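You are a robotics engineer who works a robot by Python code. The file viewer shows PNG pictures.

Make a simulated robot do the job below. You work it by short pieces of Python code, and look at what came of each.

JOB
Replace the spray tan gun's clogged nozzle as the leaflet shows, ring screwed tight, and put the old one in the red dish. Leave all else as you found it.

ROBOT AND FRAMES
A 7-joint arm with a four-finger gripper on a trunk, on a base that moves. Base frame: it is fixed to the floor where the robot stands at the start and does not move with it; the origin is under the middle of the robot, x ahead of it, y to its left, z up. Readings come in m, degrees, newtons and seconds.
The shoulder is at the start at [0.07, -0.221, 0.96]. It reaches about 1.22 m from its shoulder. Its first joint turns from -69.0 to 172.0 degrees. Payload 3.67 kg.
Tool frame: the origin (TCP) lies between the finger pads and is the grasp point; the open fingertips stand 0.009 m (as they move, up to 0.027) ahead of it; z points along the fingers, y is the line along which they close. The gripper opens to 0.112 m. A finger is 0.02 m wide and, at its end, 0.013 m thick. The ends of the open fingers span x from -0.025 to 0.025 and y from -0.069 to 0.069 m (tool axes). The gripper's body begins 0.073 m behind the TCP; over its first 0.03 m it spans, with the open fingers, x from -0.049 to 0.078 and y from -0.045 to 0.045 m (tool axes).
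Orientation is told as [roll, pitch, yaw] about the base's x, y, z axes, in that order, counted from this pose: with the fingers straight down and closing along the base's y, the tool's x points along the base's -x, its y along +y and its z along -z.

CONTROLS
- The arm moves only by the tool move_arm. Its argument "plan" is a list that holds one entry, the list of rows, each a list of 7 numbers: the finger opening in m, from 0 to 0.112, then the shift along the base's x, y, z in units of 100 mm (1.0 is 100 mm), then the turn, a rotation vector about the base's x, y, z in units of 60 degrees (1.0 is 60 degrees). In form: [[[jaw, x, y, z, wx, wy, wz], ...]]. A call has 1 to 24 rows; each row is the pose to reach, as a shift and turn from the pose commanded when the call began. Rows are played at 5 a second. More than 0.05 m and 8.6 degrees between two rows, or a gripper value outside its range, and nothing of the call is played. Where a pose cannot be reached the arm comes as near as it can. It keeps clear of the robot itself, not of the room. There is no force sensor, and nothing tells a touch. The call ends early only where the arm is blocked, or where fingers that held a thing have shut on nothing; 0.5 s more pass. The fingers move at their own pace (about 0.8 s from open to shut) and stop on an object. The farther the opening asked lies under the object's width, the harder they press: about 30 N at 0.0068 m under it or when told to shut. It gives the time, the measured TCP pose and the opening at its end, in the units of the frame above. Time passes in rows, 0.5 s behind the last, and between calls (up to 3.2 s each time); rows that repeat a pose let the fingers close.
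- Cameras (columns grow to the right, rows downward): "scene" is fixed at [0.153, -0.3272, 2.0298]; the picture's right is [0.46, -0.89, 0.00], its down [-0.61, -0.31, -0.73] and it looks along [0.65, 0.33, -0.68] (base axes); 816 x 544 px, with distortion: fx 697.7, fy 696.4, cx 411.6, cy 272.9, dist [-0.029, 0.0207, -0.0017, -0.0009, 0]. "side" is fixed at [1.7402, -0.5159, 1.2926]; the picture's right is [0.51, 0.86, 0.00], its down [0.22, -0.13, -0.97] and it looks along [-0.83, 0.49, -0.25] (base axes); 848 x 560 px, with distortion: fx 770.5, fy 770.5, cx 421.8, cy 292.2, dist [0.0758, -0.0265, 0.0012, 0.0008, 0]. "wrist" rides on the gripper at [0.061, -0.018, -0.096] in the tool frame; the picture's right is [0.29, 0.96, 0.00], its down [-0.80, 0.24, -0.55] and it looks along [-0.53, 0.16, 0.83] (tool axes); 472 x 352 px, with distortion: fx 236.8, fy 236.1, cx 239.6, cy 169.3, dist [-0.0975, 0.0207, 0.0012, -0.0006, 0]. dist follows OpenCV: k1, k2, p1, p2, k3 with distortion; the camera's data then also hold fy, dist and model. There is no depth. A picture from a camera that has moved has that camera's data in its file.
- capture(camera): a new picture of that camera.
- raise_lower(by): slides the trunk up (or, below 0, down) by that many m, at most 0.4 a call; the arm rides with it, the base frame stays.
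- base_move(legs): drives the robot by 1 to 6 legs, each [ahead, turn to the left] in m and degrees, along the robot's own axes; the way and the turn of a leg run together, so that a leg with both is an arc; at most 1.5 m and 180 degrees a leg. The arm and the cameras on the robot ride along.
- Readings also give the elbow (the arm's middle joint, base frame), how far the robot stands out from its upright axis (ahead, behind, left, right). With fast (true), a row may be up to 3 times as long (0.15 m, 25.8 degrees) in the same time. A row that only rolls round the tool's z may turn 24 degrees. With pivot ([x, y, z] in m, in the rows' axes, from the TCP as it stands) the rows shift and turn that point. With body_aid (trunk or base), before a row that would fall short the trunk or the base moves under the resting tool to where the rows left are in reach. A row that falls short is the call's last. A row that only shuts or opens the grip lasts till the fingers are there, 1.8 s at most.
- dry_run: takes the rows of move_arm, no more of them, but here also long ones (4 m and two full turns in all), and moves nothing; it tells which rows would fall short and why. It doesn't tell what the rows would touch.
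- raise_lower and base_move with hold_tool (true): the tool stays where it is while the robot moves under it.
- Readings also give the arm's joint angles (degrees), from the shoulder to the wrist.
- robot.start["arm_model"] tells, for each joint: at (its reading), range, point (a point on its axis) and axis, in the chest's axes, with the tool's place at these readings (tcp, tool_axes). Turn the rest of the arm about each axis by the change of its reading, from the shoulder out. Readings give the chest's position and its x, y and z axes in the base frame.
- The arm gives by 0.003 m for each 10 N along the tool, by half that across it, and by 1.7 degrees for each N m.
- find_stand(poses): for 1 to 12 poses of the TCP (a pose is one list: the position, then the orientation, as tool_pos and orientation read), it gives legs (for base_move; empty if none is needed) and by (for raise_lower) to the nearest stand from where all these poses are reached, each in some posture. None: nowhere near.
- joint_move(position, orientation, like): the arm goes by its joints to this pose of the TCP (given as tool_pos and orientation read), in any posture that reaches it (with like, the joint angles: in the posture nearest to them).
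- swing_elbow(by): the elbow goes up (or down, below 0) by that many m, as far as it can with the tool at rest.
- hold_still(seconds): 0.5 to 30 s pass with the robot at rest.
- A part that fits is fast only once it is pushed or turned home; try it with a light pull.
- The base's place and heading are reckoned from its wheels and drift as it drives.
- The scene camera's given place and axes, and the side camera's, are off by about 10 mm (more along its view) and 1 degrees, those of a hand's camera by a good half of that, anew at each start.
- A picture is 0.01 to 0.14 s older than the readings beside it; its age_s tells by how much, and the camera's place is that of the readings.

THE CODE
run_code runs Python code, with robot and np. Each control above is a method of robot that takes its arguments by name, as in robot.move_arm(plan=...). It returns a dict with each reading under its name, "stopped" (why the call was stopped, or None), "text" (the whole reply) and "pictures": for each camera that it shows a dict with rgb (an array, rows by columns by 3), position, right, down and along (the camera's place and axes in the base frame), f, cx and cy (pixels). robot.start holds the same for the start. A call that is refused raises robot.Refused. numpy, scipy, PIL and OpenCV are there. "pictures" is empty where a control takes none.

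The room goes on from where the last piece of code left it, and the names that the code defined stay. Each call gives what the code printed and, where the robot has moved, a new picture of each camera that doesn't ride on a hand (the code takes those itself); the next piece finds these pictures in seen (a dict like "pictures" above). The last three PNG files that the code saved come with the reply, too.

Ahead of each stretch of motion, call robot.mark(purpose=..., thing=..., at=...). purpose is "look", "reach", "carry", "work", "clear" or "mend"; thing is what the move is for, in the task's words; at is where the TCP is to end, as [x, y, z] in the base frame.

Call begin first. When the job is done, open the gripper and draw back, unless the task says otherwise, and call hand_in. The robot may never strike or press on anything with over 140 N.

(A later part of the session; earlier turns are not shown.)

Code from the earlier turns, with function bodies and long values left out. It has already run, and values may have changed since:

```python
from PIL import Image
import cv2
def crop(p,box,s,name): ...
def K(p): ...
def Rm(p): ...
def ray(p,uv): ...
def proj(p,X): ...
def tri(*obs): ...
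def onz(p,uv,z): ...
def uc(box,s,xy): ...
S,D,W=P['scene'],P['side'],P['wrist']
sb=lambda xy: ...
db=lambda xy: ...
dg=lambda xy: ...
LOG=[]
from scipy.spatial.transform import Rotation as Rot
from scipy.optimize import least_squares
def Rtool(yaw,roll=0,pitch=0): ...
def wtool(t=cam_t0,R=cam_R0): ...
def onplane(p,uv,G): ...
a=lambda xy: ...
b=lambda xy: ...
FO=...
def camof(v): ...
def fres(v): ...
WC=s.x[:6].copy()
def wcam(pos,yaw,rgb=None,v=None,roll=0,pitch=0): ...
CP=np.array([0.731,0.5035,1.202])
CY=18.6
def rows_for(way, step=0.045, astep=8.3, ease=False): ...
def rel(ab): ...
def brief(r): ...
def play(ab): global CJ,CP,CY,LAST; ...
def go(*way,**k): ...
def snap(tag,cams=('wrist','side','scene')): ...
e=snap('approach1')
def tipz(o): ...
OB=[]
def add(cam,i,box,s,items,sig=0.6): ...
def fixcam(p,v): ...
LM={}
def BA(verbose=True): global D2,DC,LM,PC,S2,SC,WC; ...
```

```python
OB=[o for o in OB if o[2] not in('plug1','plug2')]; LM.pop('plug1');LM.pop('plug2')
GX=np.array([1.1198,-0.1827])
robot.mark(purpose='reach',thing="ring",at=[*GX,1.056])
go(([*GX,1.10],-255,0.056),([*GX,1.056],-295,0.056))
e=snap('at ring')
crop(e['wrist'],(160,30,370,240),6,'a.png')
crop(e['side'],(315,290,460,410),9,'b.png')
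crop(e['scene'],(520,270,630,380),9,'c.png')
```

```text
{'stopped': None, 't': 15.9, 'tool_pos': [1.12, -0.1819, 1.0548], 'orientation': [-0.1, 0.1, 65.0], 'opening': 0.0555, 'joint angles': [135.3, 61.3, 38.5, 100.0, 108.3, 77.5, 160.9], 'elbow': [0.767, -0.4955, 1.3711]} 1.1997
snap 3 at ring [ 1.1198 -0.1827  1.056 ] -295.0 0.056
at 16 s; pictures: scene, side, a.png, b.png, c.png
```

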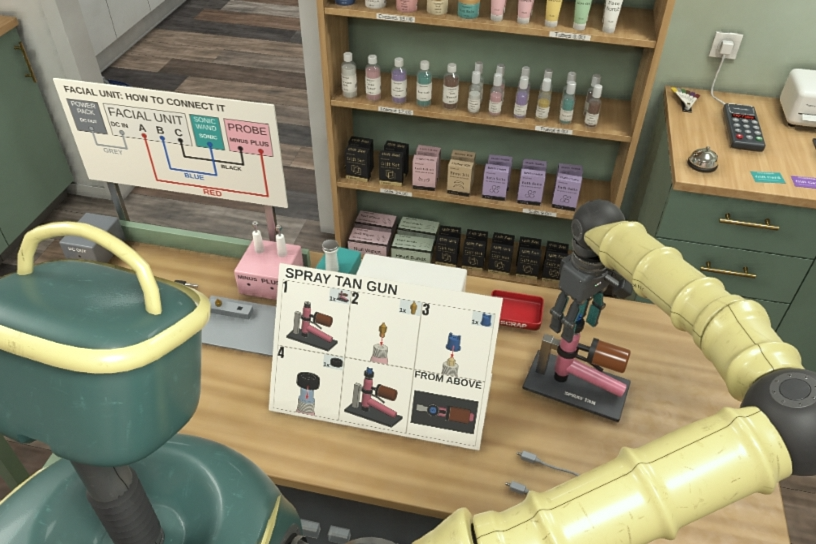

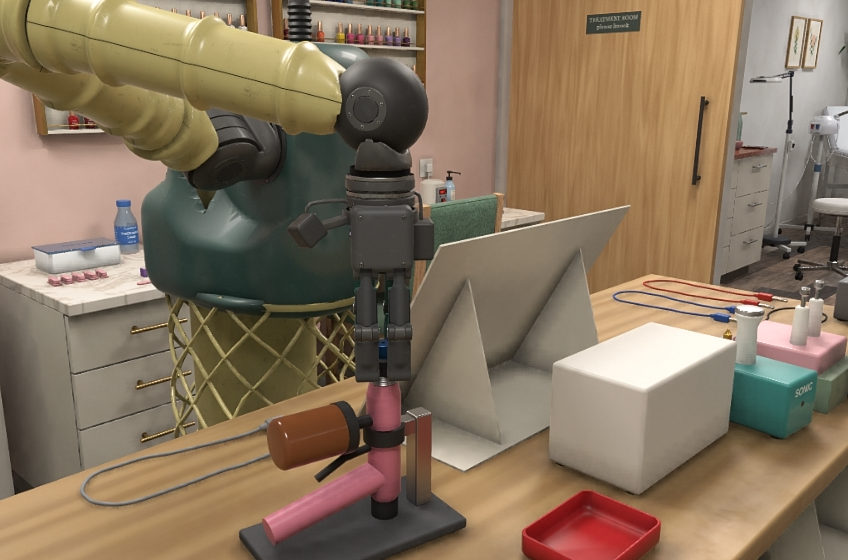

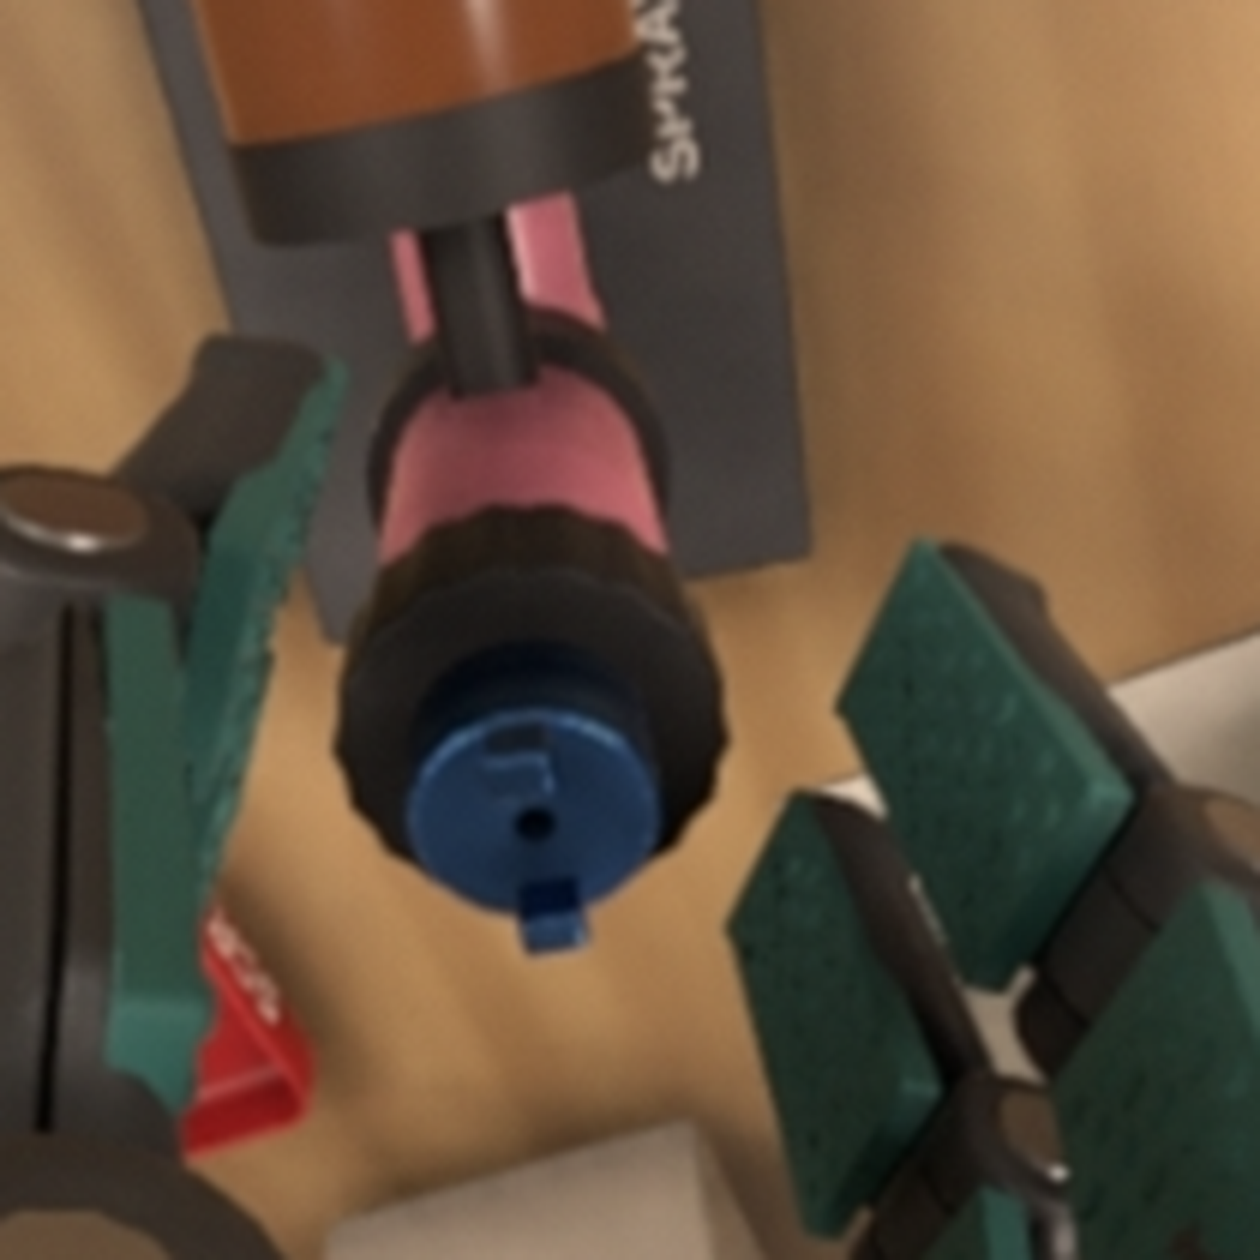

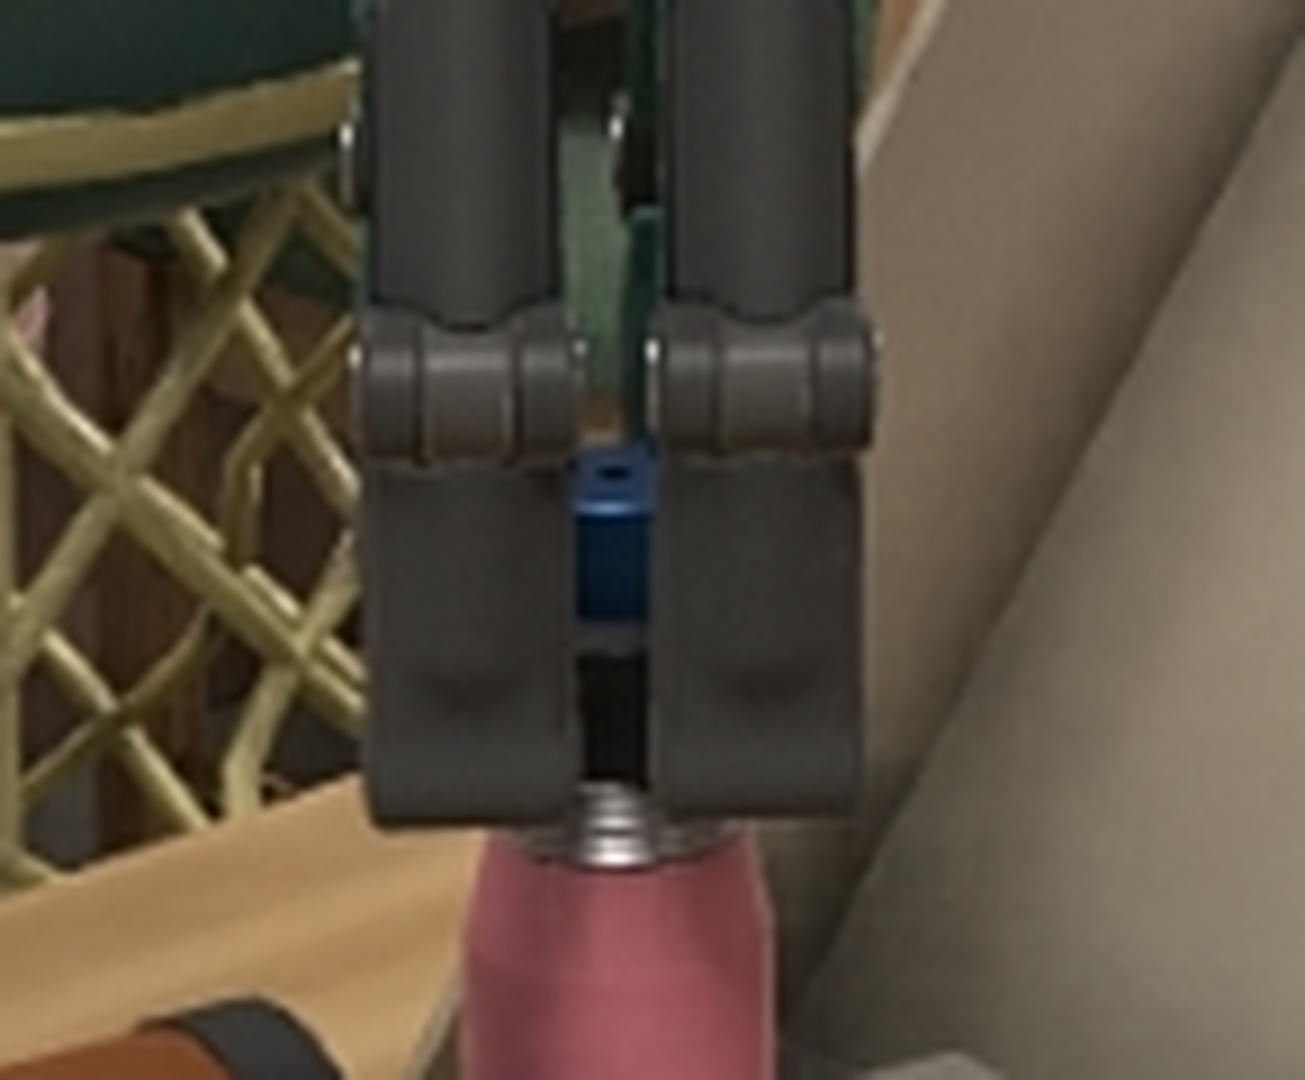

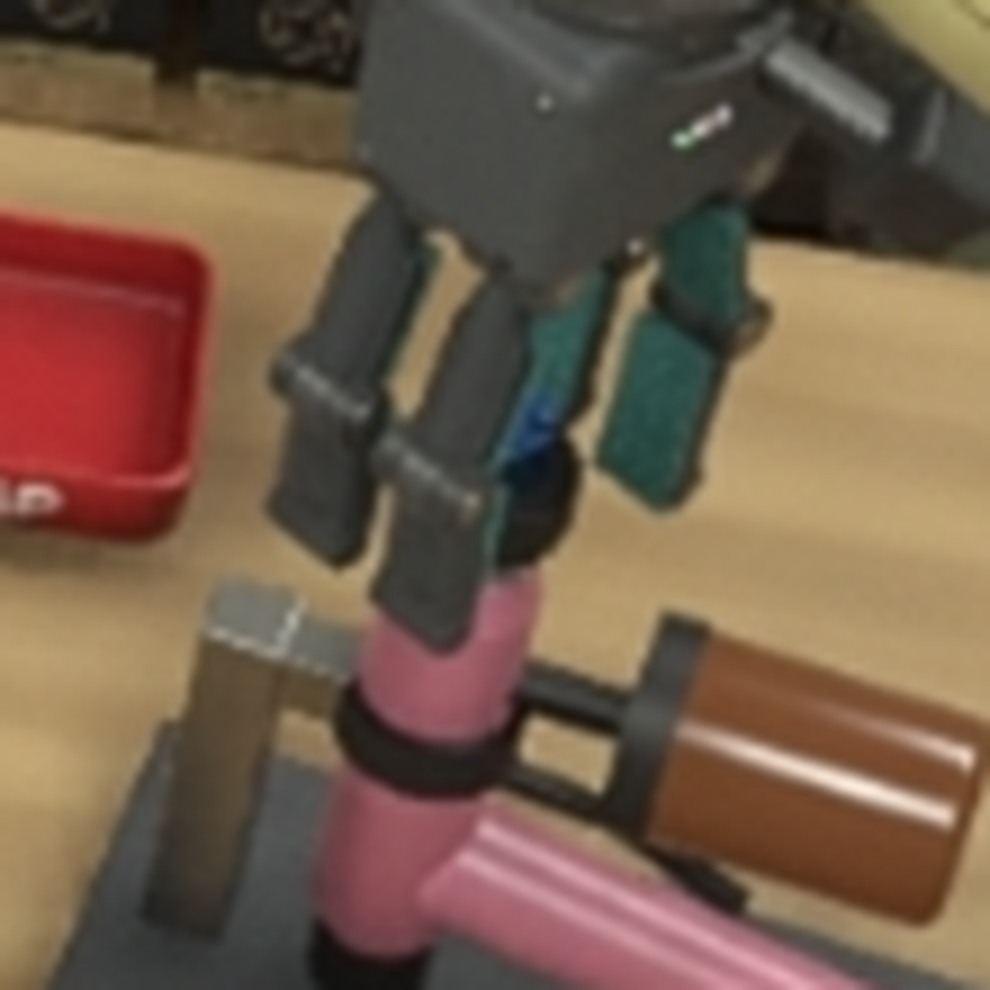

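```python
add('wrist',3,(160,30),6,[((.025,1,0),(918,538)),((.005,1,0),(835,708)),((-.005,1,0),(795,790)),((-.025,1,0),(725,927)),((.025,-1,0),(349,358))],1.0)
add('wrist',3,(160,30),6,[('cap',(534,823)),('pNL',(812,553)),('pFL',(327,642))])
add('scene',3,(520,270),9,[((.025,-1,0),(662,513)),((.005,-1,0),(597,463))])
BA()
def totool(X,i=None):
    c=LOG[i]['cmd'] if i is not None else (CP,CY); return Rtool(c[1]).T@(np.array(X)-c[0])
def wt(uv,z): return onz(camof(WC),uv,z)
print(totool(LM['cap']), wt(uc((160,30),6,(534,823)),-0.001))
def circ(c,r,z,n=48):
    t=np.linspace(0,2*np.pi,n); return np.c_[c[0]+r*np.cos(t),c[1]+r*np.sin(t),np.full(n,z)]
def over(rgb,cam,box,s,curves,name,gamma=1.0):
    im=Image.fromarray(rgb).crop(box); im=np.array(im.resize((int(im.width*s),int(im.height*s)),Image.BICUBIC))
    im=(255*(im/255.)**gamma).astype(np.uint8)
    cols=[(255,255,0),(0,255,255),(255,0,255),(0,255,0),(255,80,0),(255,255,255)]
    for k,c in enumerate(curves):
        u=np.atleast_2d((proj(cam,c)+0.5-np.array(box[:2]))*s)
        for p in u: cv2.circle(im,(int(round(p[0])),int(round(p[1]))),2,cols[k%6],-1)
    Image.fromarray(im).save(name)
def wlog(i):
    c=LOG[i]['cmd']; p=PC.get(i,np.zeros(6)); return wcam(c[0]+p[:3],c[1]+np.degrees(p[5]),LOG[i]['wrist']['rgb'],roll=np.degrees(p[3]),pitch=np.degrees(p[4]))
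g=LM['cap']; cv=[circ(g,0.0105,g[2]),circ(g,0.0187,g[2]-0.0135),circ(g,0.0187,g[2]-0.028)]
over(e['wrist']['rgb'],wlog(3),(190,90,310,210),8,cv,'a.png',0.6)
over(D['rgb'],D2,(350,325,420,395),12,cv,'b.png',0.6)
```

```text
cap [ 1.1218 -0.1829  1.057 ] [0.0005 0.0005 0.0007]
foot [ 1.0735 -0.0525  0.8619] [0.0014 0.0013 0.002 ]
hole [0.9526 0.5104 0.8851] [0.0045 0.003  0.0062]
leafL [0.9146 0.3421 1.1219] [0.0024 0.0016 0.0019]
leafR [ 1.0313 -0.0632  1.1237] [0.0013 0.001  0.0013]
minus [1.0083 0.5254 0.9046] [0.0052 0.0033 0.0063]
noz [0.9394 0.5585 0.8904] [0.0025 0.0023 0.0032]
pFL [ 1.1718 -0.1164  0.8711] [0.0009 0.0009 0.0015]
pFR [ 1.1848 -0.3143  0.8684] [0.0013 0.0013 0.0026]
pNL [ 1.0641 -0.1222  0.8694] [0.0009 0.001  0.0019]
pNR [ 1.0765 -0.3209  0.8707] [0.0011 0.0011 0.0017]
plus [1.0254 0.4734 0.9027] [0.0045 0.0027 0.0054]
post [ 1.1186 -0.1412  0.973 ] [0.0008 0.0007 0.0011]
WC [-0.0004 -0.0075 -0.0049 -0.0015 -0.0006 -0.0051] 
SC [ 0.0104  0.0058 -0.0271  0.0138  0.0119 -0.0145] 
DC [ 0.0134  0.0074  0.0104  0.0013  0.0143 -0.0105] 0.044943995221520976 rms 0.6715571134926811
1 [-0.     -0.      0.      0.0004 -0.0005 -0.0006]
2 [ 0.0008  0.0001 -0.0002  0.0005  0.     -0.0016]
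3 [-0.0008 -0.0001  0.0003  0.0001 -0.0012  0.0004]
res ('wrist', 1, (-0.025, np.float64(1.0), 1)) [-1.5133  2.2224]
[-0.0006 -0.0019 -0.001 ] [-0.0009 -0.003  -0.001 ]
at 16 s; pictures: a.png, b.png
```

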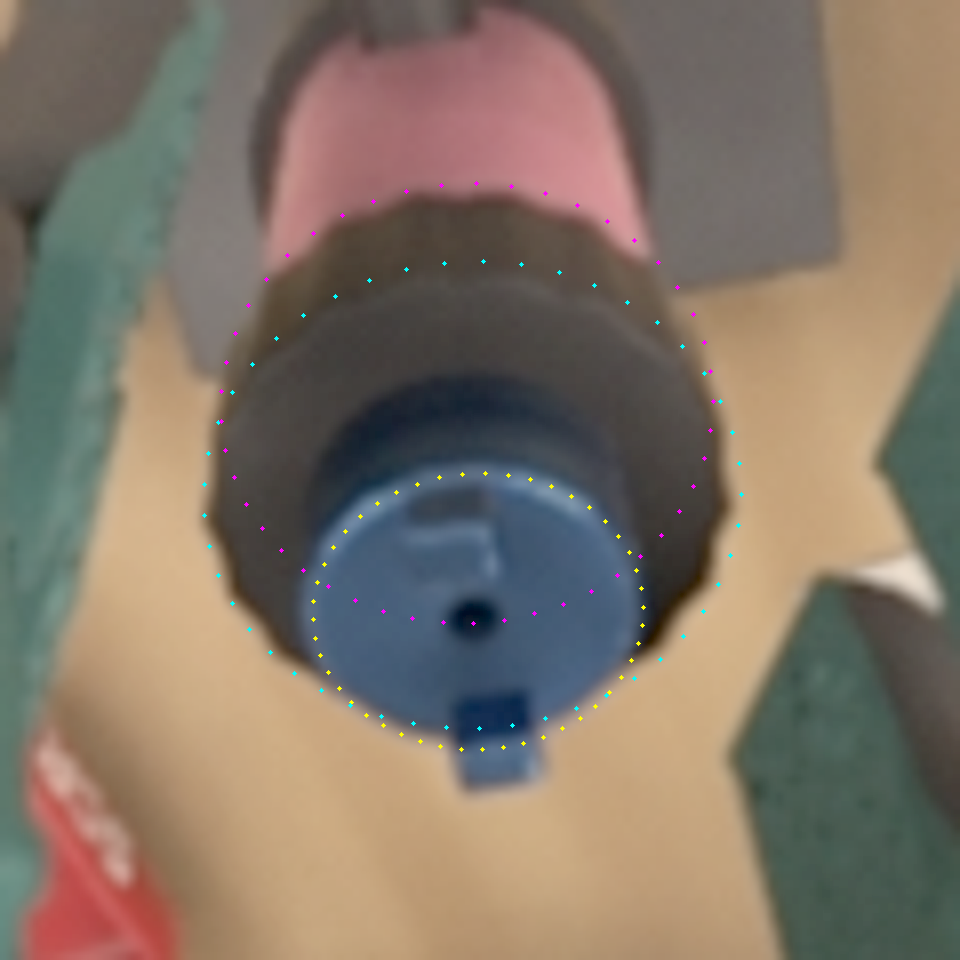

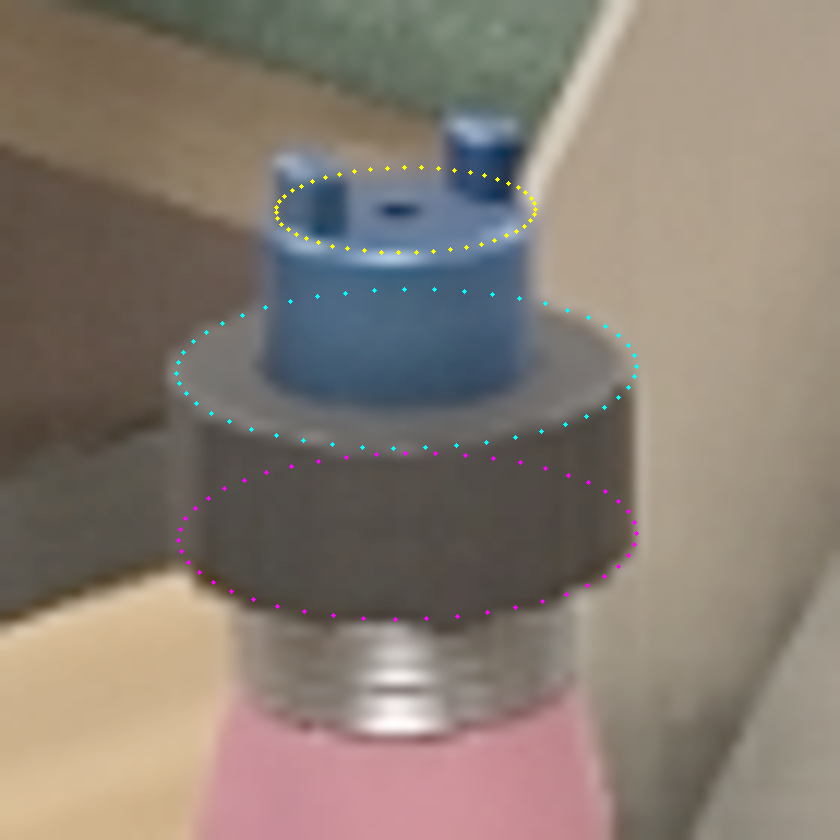

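```python
GX=np.array([1.1227,-0.1829])
robot.mark(purpose='reach',thing="ring",at=[*GX,1.056])
go(([*GX,1.056],-295,0.046),([*GX,1.056],-295,0.026))
e=snap('ring gripped')
crop(e['wrist'],(160,30,370,240),5,'a.png')
robot.mark(purpose='work',thing="ring",at=[*GX,1.0567])
go(([*GX,1.056],-280,0.026),([*GX,1.0567],-208,0.026))
e=snap('ring quarter')
crop(e['wrist'],(160,30,370,240),5,'b.png')
crop(e['side'],(330,320,450,440),9,'c.png')
```

```text
{'stopped': None, 't': 16.6, 'tool_pos': [1.1225, -0.1827, 1.0564], 'orientation': [0.0, 0.1, 64.9], 'opening': 0.0357, 'joint angles': [135.1, 61.1, 38.6, 99.5, 108.5, 77.5, 160.6], 'elbow': [0.7675, -0.4931, 1.3722]} 1.1997
snap 4 ring gripped [ 1.1227 -0.1829  1.056 ] -295.0 0.026
{'stopped': None, 't': 19.2, 'tool_pos': [1.1234, -0.1829, 1.0576], 'orientation': [0.0, 0.1, 151.9], 'opening': 0.0357, 'joint angles': [131.0, 63.2, 45.0, 99.4, 105.8, 80.4, 74.6], 'elbow': [0.7691, -0.5019, 1.3514]} 1.1999
snap 5 ring quarter [ 1.1227 -0.1829  1.0567] -208.0 0.026
at 19 s; pictures: scene, side, a.png, b.png, c.png
```

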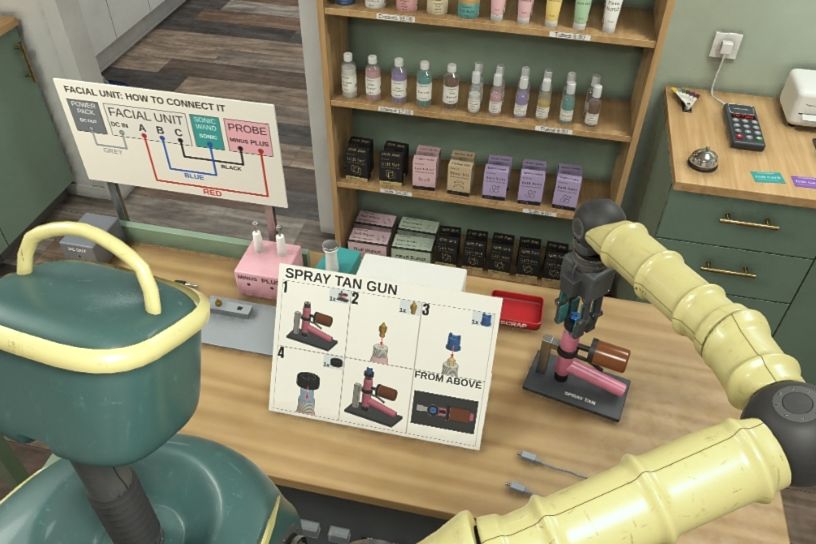

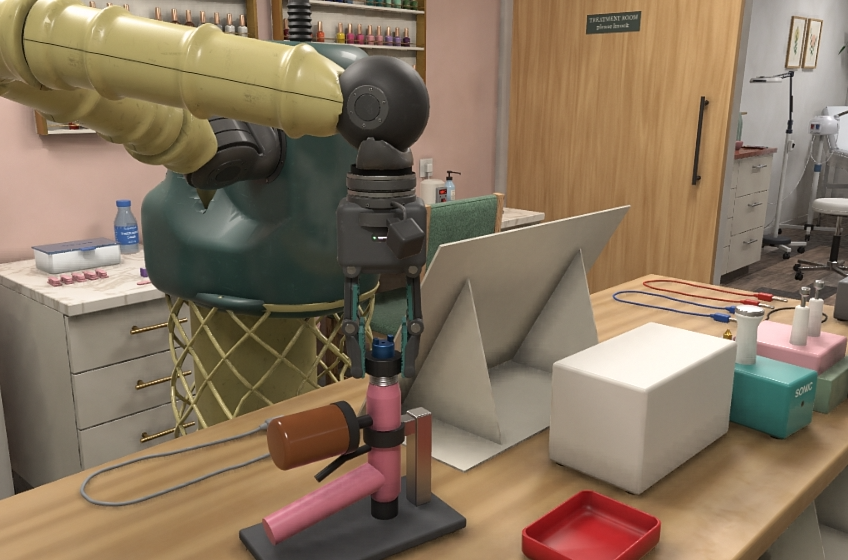

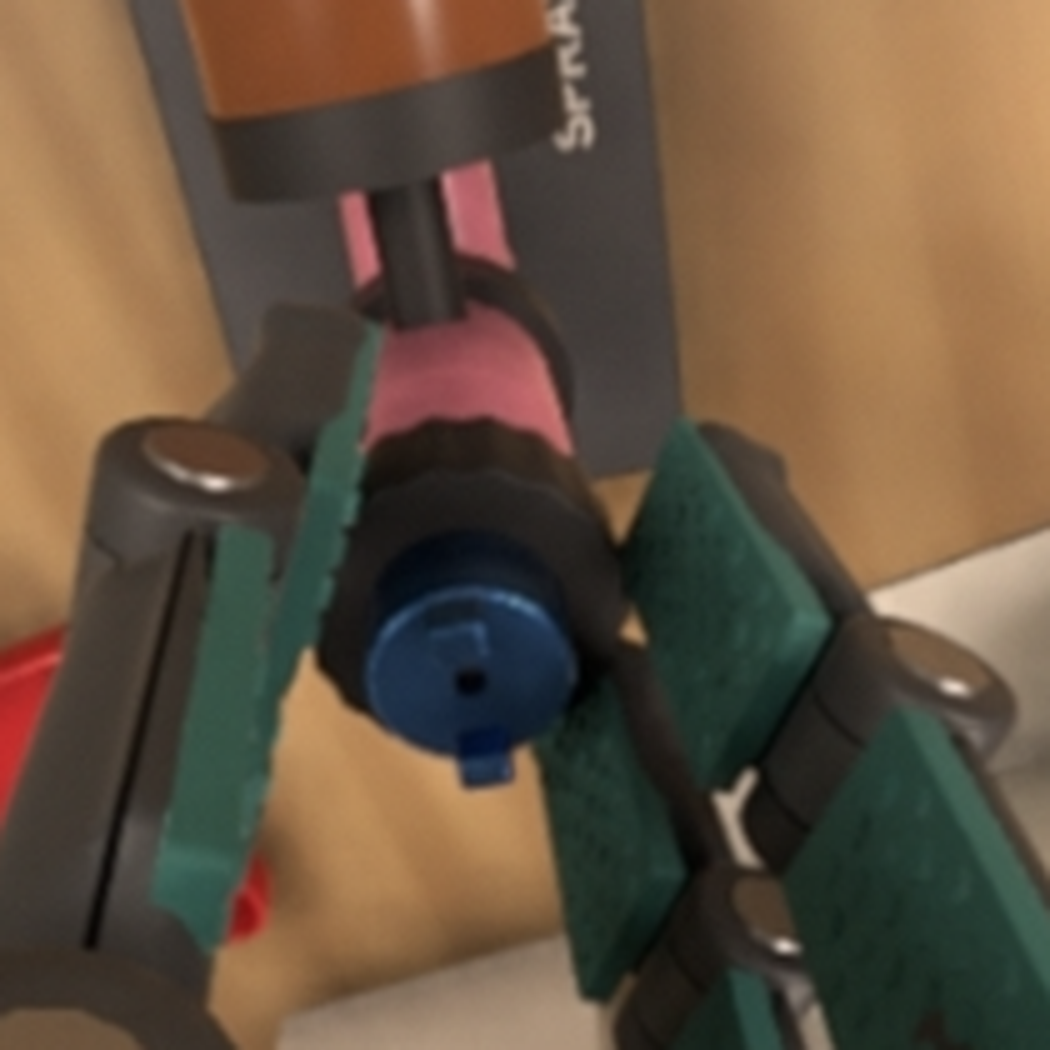

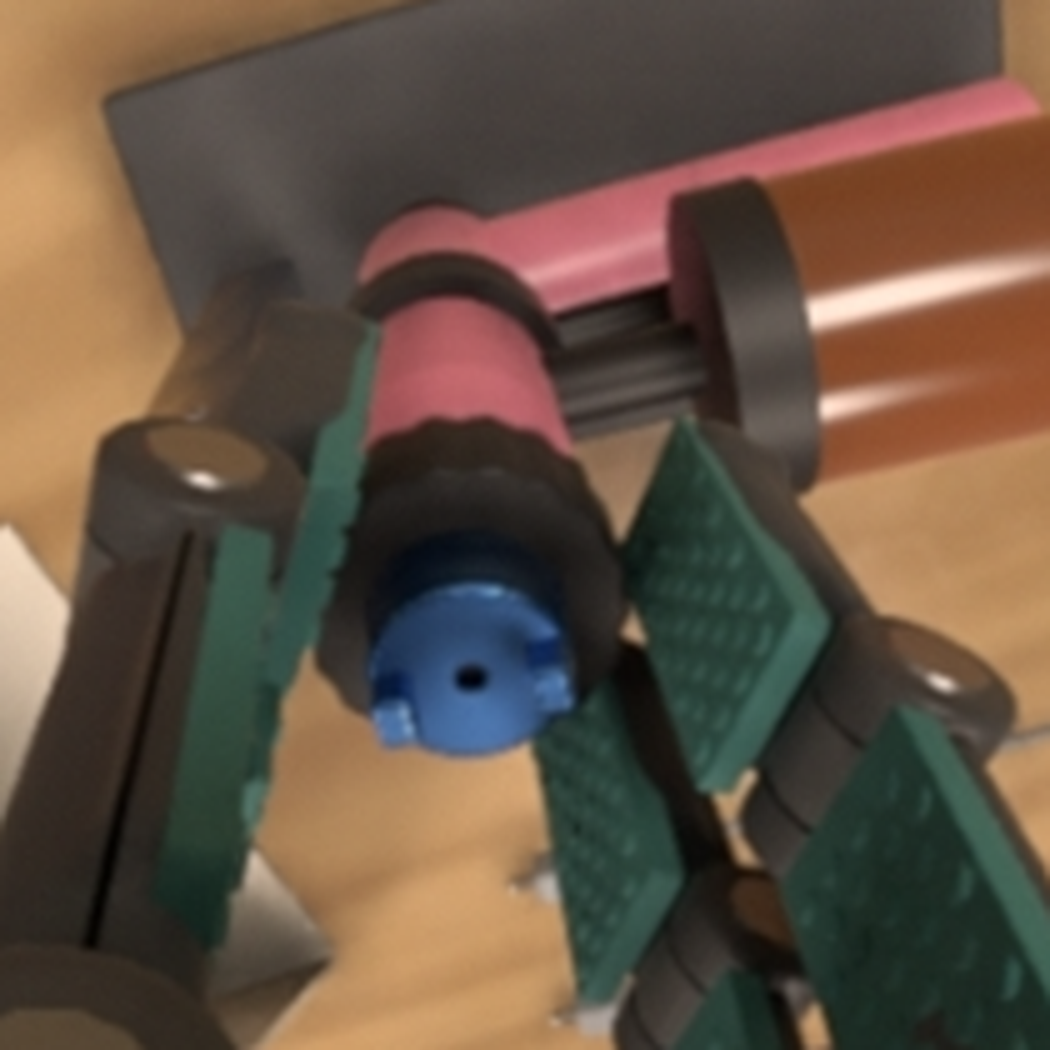

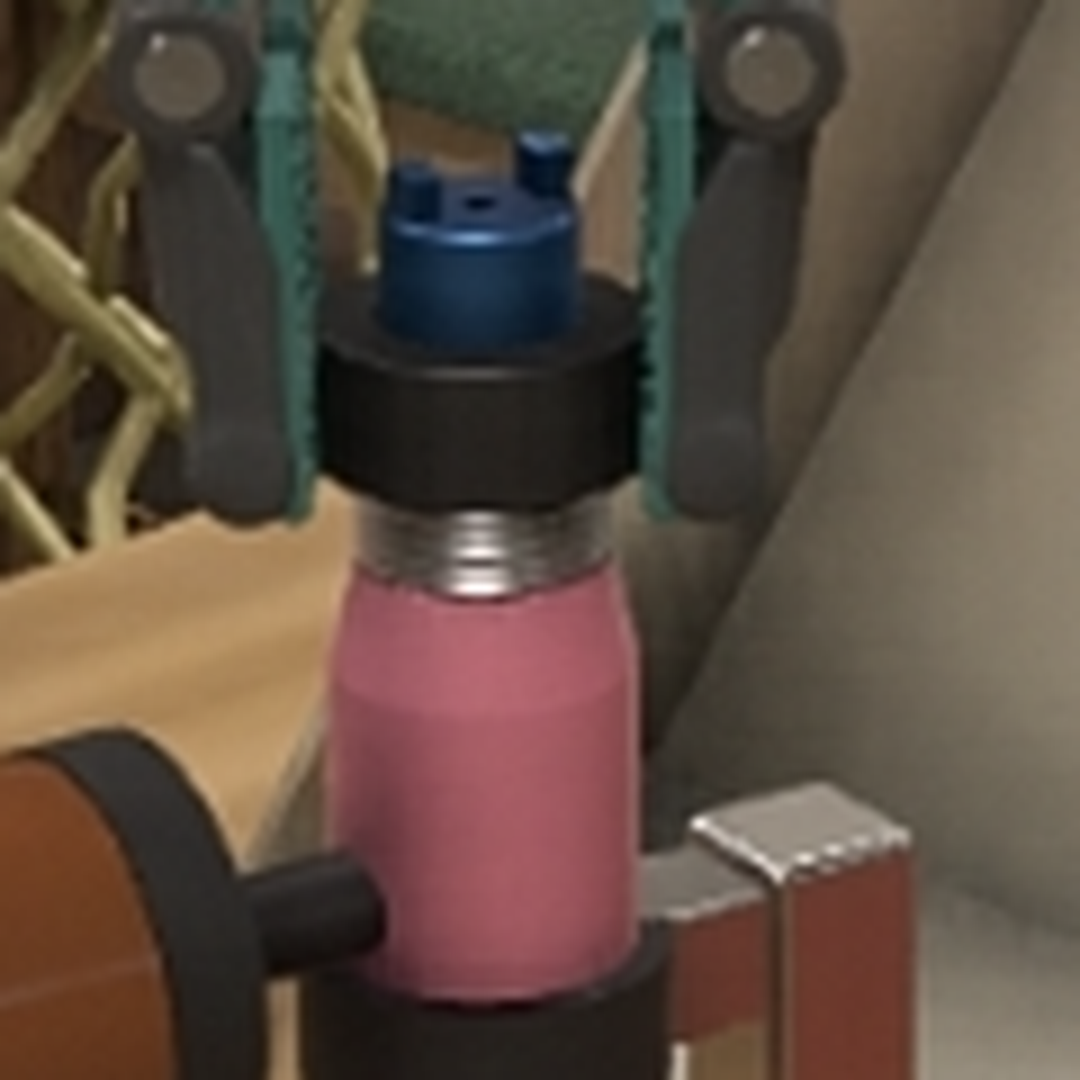

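```python
robot.mark(purpose='work',thing="ring",at=[*GX,1.0588])
try:
    go(([*GX,1.0588],28,0.026),astep=16)
except robot.Refused as ex:
    print(ex); go(([*GX,1.0588],28,0.026))
e=snap('ring 323')
crop(e['wrist'],(160,30,370,240),5,'b.png')
crop(e['side'],(330,320,450,440),9,'c.png')
crop(e['wrist'],(0,0,472,352),2.5,'a.png')
```

```text
{'stopped': None, 't': 22.5, 'tool_pos': [1.122, -0.1823, 1.0585], 'orientation': [0.1, 0.2, 27.9], 'opening': 0.0357, 'joint angles': [122.7, 66.1, 57.0, 99.4, 102.2, 85.6, -160.2], 'elbow': [0.7763, -0.5117, 1.3118]} 1.2004
snap 6 ring 323 [ 1.1227 -0.1829  1.0588] 28.0 0.026
at 23 s; pictures: scene, side, b.png, c.png, a.png
```

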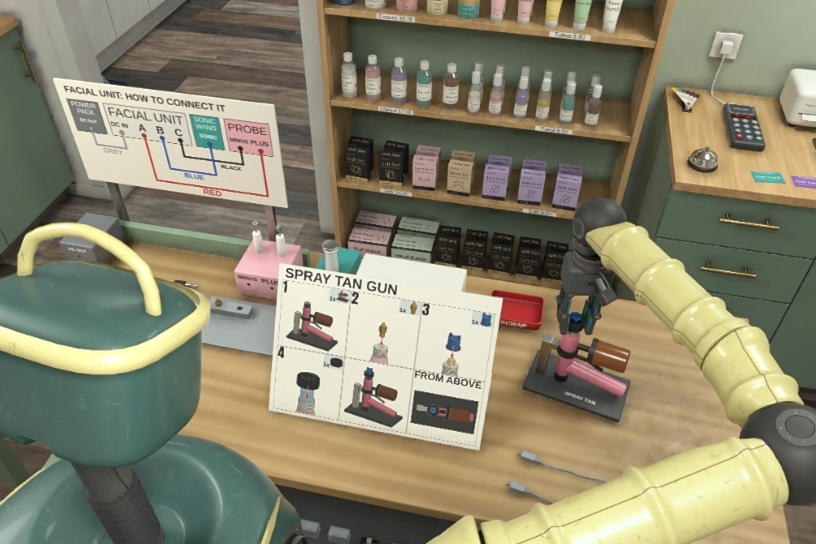

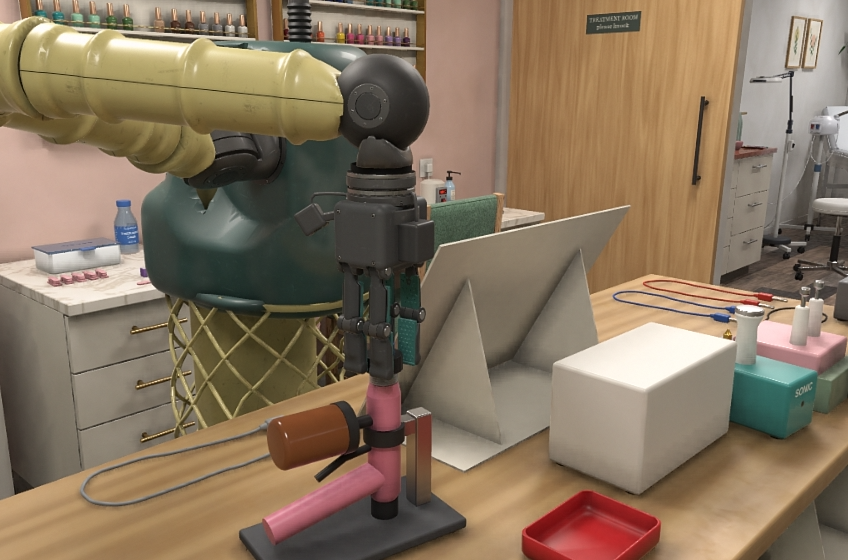

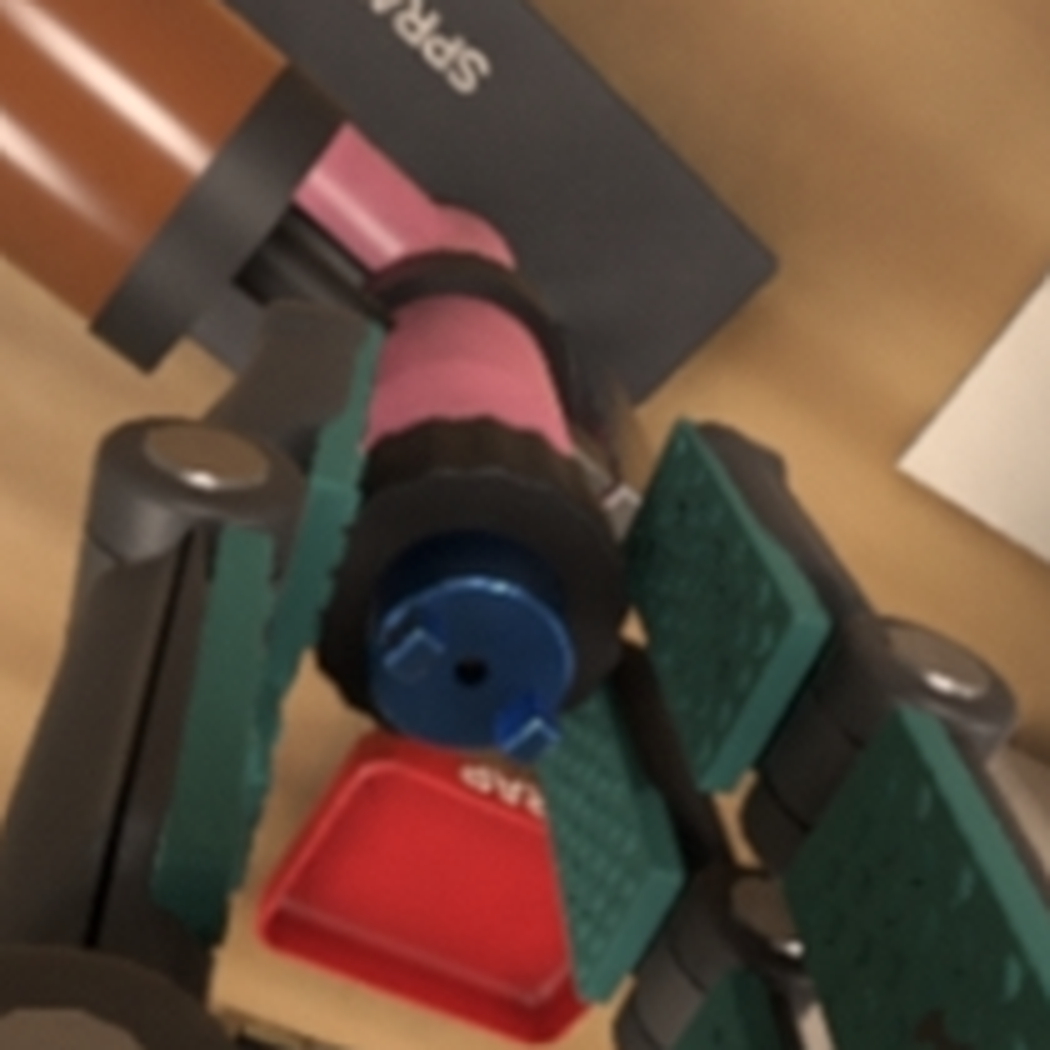

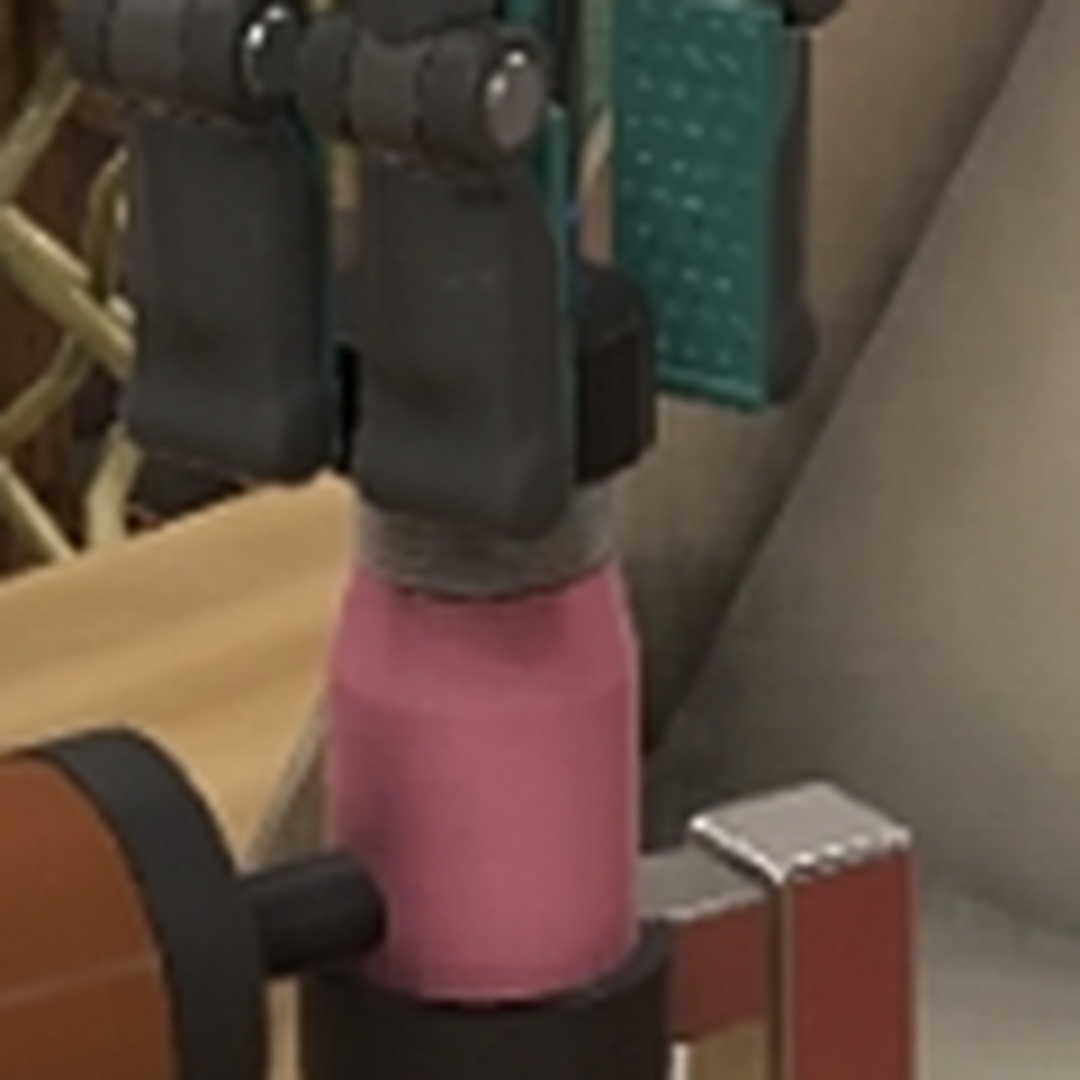

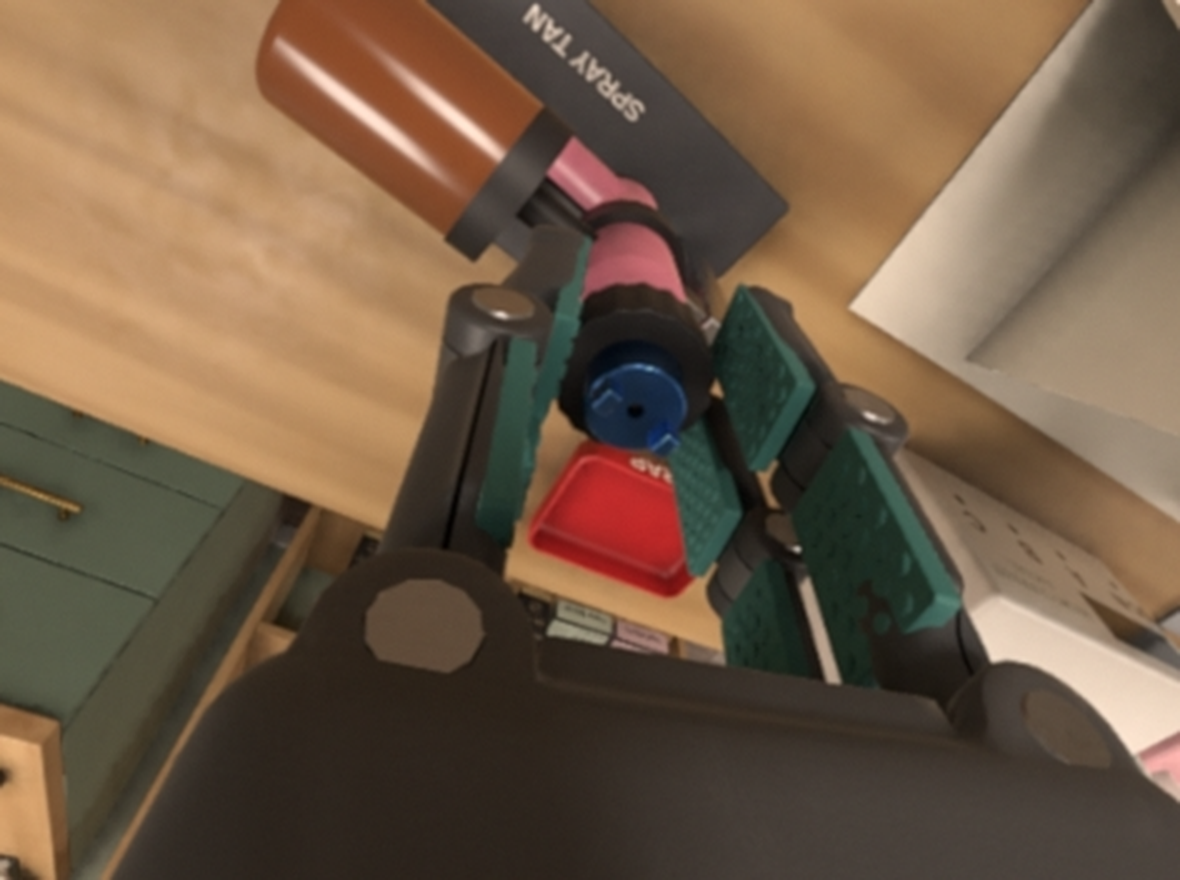

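```python
def darkc(rgb,uv,r=6,ch=2):
    u,v=int(round(uv[0])),int(round(uv[1])); A=rgb[v-r:v+r+1,u-r:u+r+1,ch].astype(float)
    th=(np.median(A)+A.min())/2; w_=np.clip(th-A,0,None); yy,xx=np.mgrid[-r:r+1,-r:r+1]; w_*= (xx**2+yy**2<=r*r)
    return np.array([u+(w_*xx).sum()/w_.sum(),v+(w_*yy).sum()/w_.sum()])
for i,xy in [(4,(470,681)),(5,(470,678)),(6,(470,671))]:
    u=darkc(LOG[i]['wrist']['rgb'],uc((160,30),5,xy)); o,d=ray(camof(WC),u); t=-(o[:2]@d[:2])/(d[:2]@d[:2]); print(i,u,o+d*t)
def shift(A,B,box):
    a=cv2.cvtColor(A,cv2.COLOR_RGB2GRAY).astype(np.float32);b=cv2.cvtColor(B,cv2.COLOR_RGB2GRAY).astype(np.float32)
    T=a[box[1]:box[3],box[0]:box[2]]; m=cv2.matchTemplate(b,T,cv2.TM_CCOEFF_NORMED); _,_,_,l=cv2.minMaxLoc(m)
    M=np.array([[1,0,l[0]],[0,1,l[1]]],np.float32)
    cc,M=cv2.findTransformECC(T,b,M,cv2.MOTION_TRANSLATION,(3,100,1e-5),None,1); return M[:,2]-np.array(box[:2]),round(cc,3)
for i in (3,5,6): print(i,shift(LOG[4]['side']['rgb'],LOG[i]['side']['rgb'],(350,85,390,128)),shift(LOG[4]['side']['rgb'],LOG[i]['side']['rgb'],(352,165,410,195)),shift(D['rgb'],LOG[i]['side']['rgb'],(260,400,440,550)))
```

```text
4 [253.6632 165.9811] [-0.0002 -0.0005 -0.0003]
5 [253.8583 165.1059] [-0.0002 -0.0004  0.0005]
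6 [253.6703 164.0347] [-0.0002 -0.0004  0.0015]
3 (array([-0.6006,  1.312 ]), 0.896) (array([-0.8409,  0.9079]), 0.984) (array([-0.0187,  0.0413]), 0.984)
5 (array([ 1.143 , -0.6197]), 0.898) (array([ 0.1017, -0.6327]), 0.941) (array([ 0.0284, -0.0052]), 0.985)
6 (array([ 1.9024, -1.8988]), 0.869) (array([-0.9881, -1.9064]), 0.936) (array([ 0.0027, -0.0156]), 0.986)
at 23 s; pictures: none, as the robot has not moved
```

```python
GX=np.array([1.1226,-0.1828])
robot.mark(purpose='work',thing="ring",at=[*GX,1.0612])
go((CP,28,0.05),([*GX,1.0578],-292,0.05),([*GX,1.0578],-292,0.026),astep=23)
e=snap('regrip')
go(([*GX,1.0612],-28,0.026),astep=16)
e=snap('ring 587')
for i in (7,8):
    u=darkc(LOG[i]['wrist']['rgb'],(253.7,163)); o,d=ray(camof(WC),u); t=-(o[:2]@d[:2])/(d[:2]@d[:2]); print(i,u,o+d*t)
    print(shift(LOG[4]['side']['rgb'],LOG[i]['side']['rgb'],(352,165,410,195)))
crop(e['wrist'],(160,30,370,240),5,'b.png')
crop(e['side'],(330,320,450,440),9,'c.png')
```

```text
{'stopped': None, 't': 27.1, 'tool_pos': [1.1224, -0.1823, 1.0583], 'orientation': [0.0, 0.1, 67.7], 'opening': 0.0361, 'joint angles': [135.2, 61.1, 38.8, 99.4, 108.5, 77.6, 157.9], 'elbow': [0.7704, -0.4922, 1.3716]} 1.2009
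snap 7 regrip [ 1.1226 -0.1828  1.0578] -292.0 0.026
{'stopped': None, 't': 31.0, 'tool_pos': [1.123, -0.1824, 1.06], 'orientation': [0.2, 0.0, -27.8], 'opening': 0.0361, 'joint angles': [124.5, 65.7, 54.7, 99.4, 103.0, 84.6, -104.8], 'elbow': [0.7718, -0.5091, 1.3171]} 1.1999
snap 8 ring 587 [ 1.1226 -0.1828  1.0612] -28.0 0.026
7 [253.8368 163.9611] [-0.0001 -0.0003  0.0016]
(array([ 0.0166, -1.7601]), 0.961)
8 [253.8246 162.118 ] [-0.0001 -0.0003  0.0034]
(array([-0.7733, -3.2074]), 0.948)
at 31 s; pictures: scene, side, b.png, c.png
```

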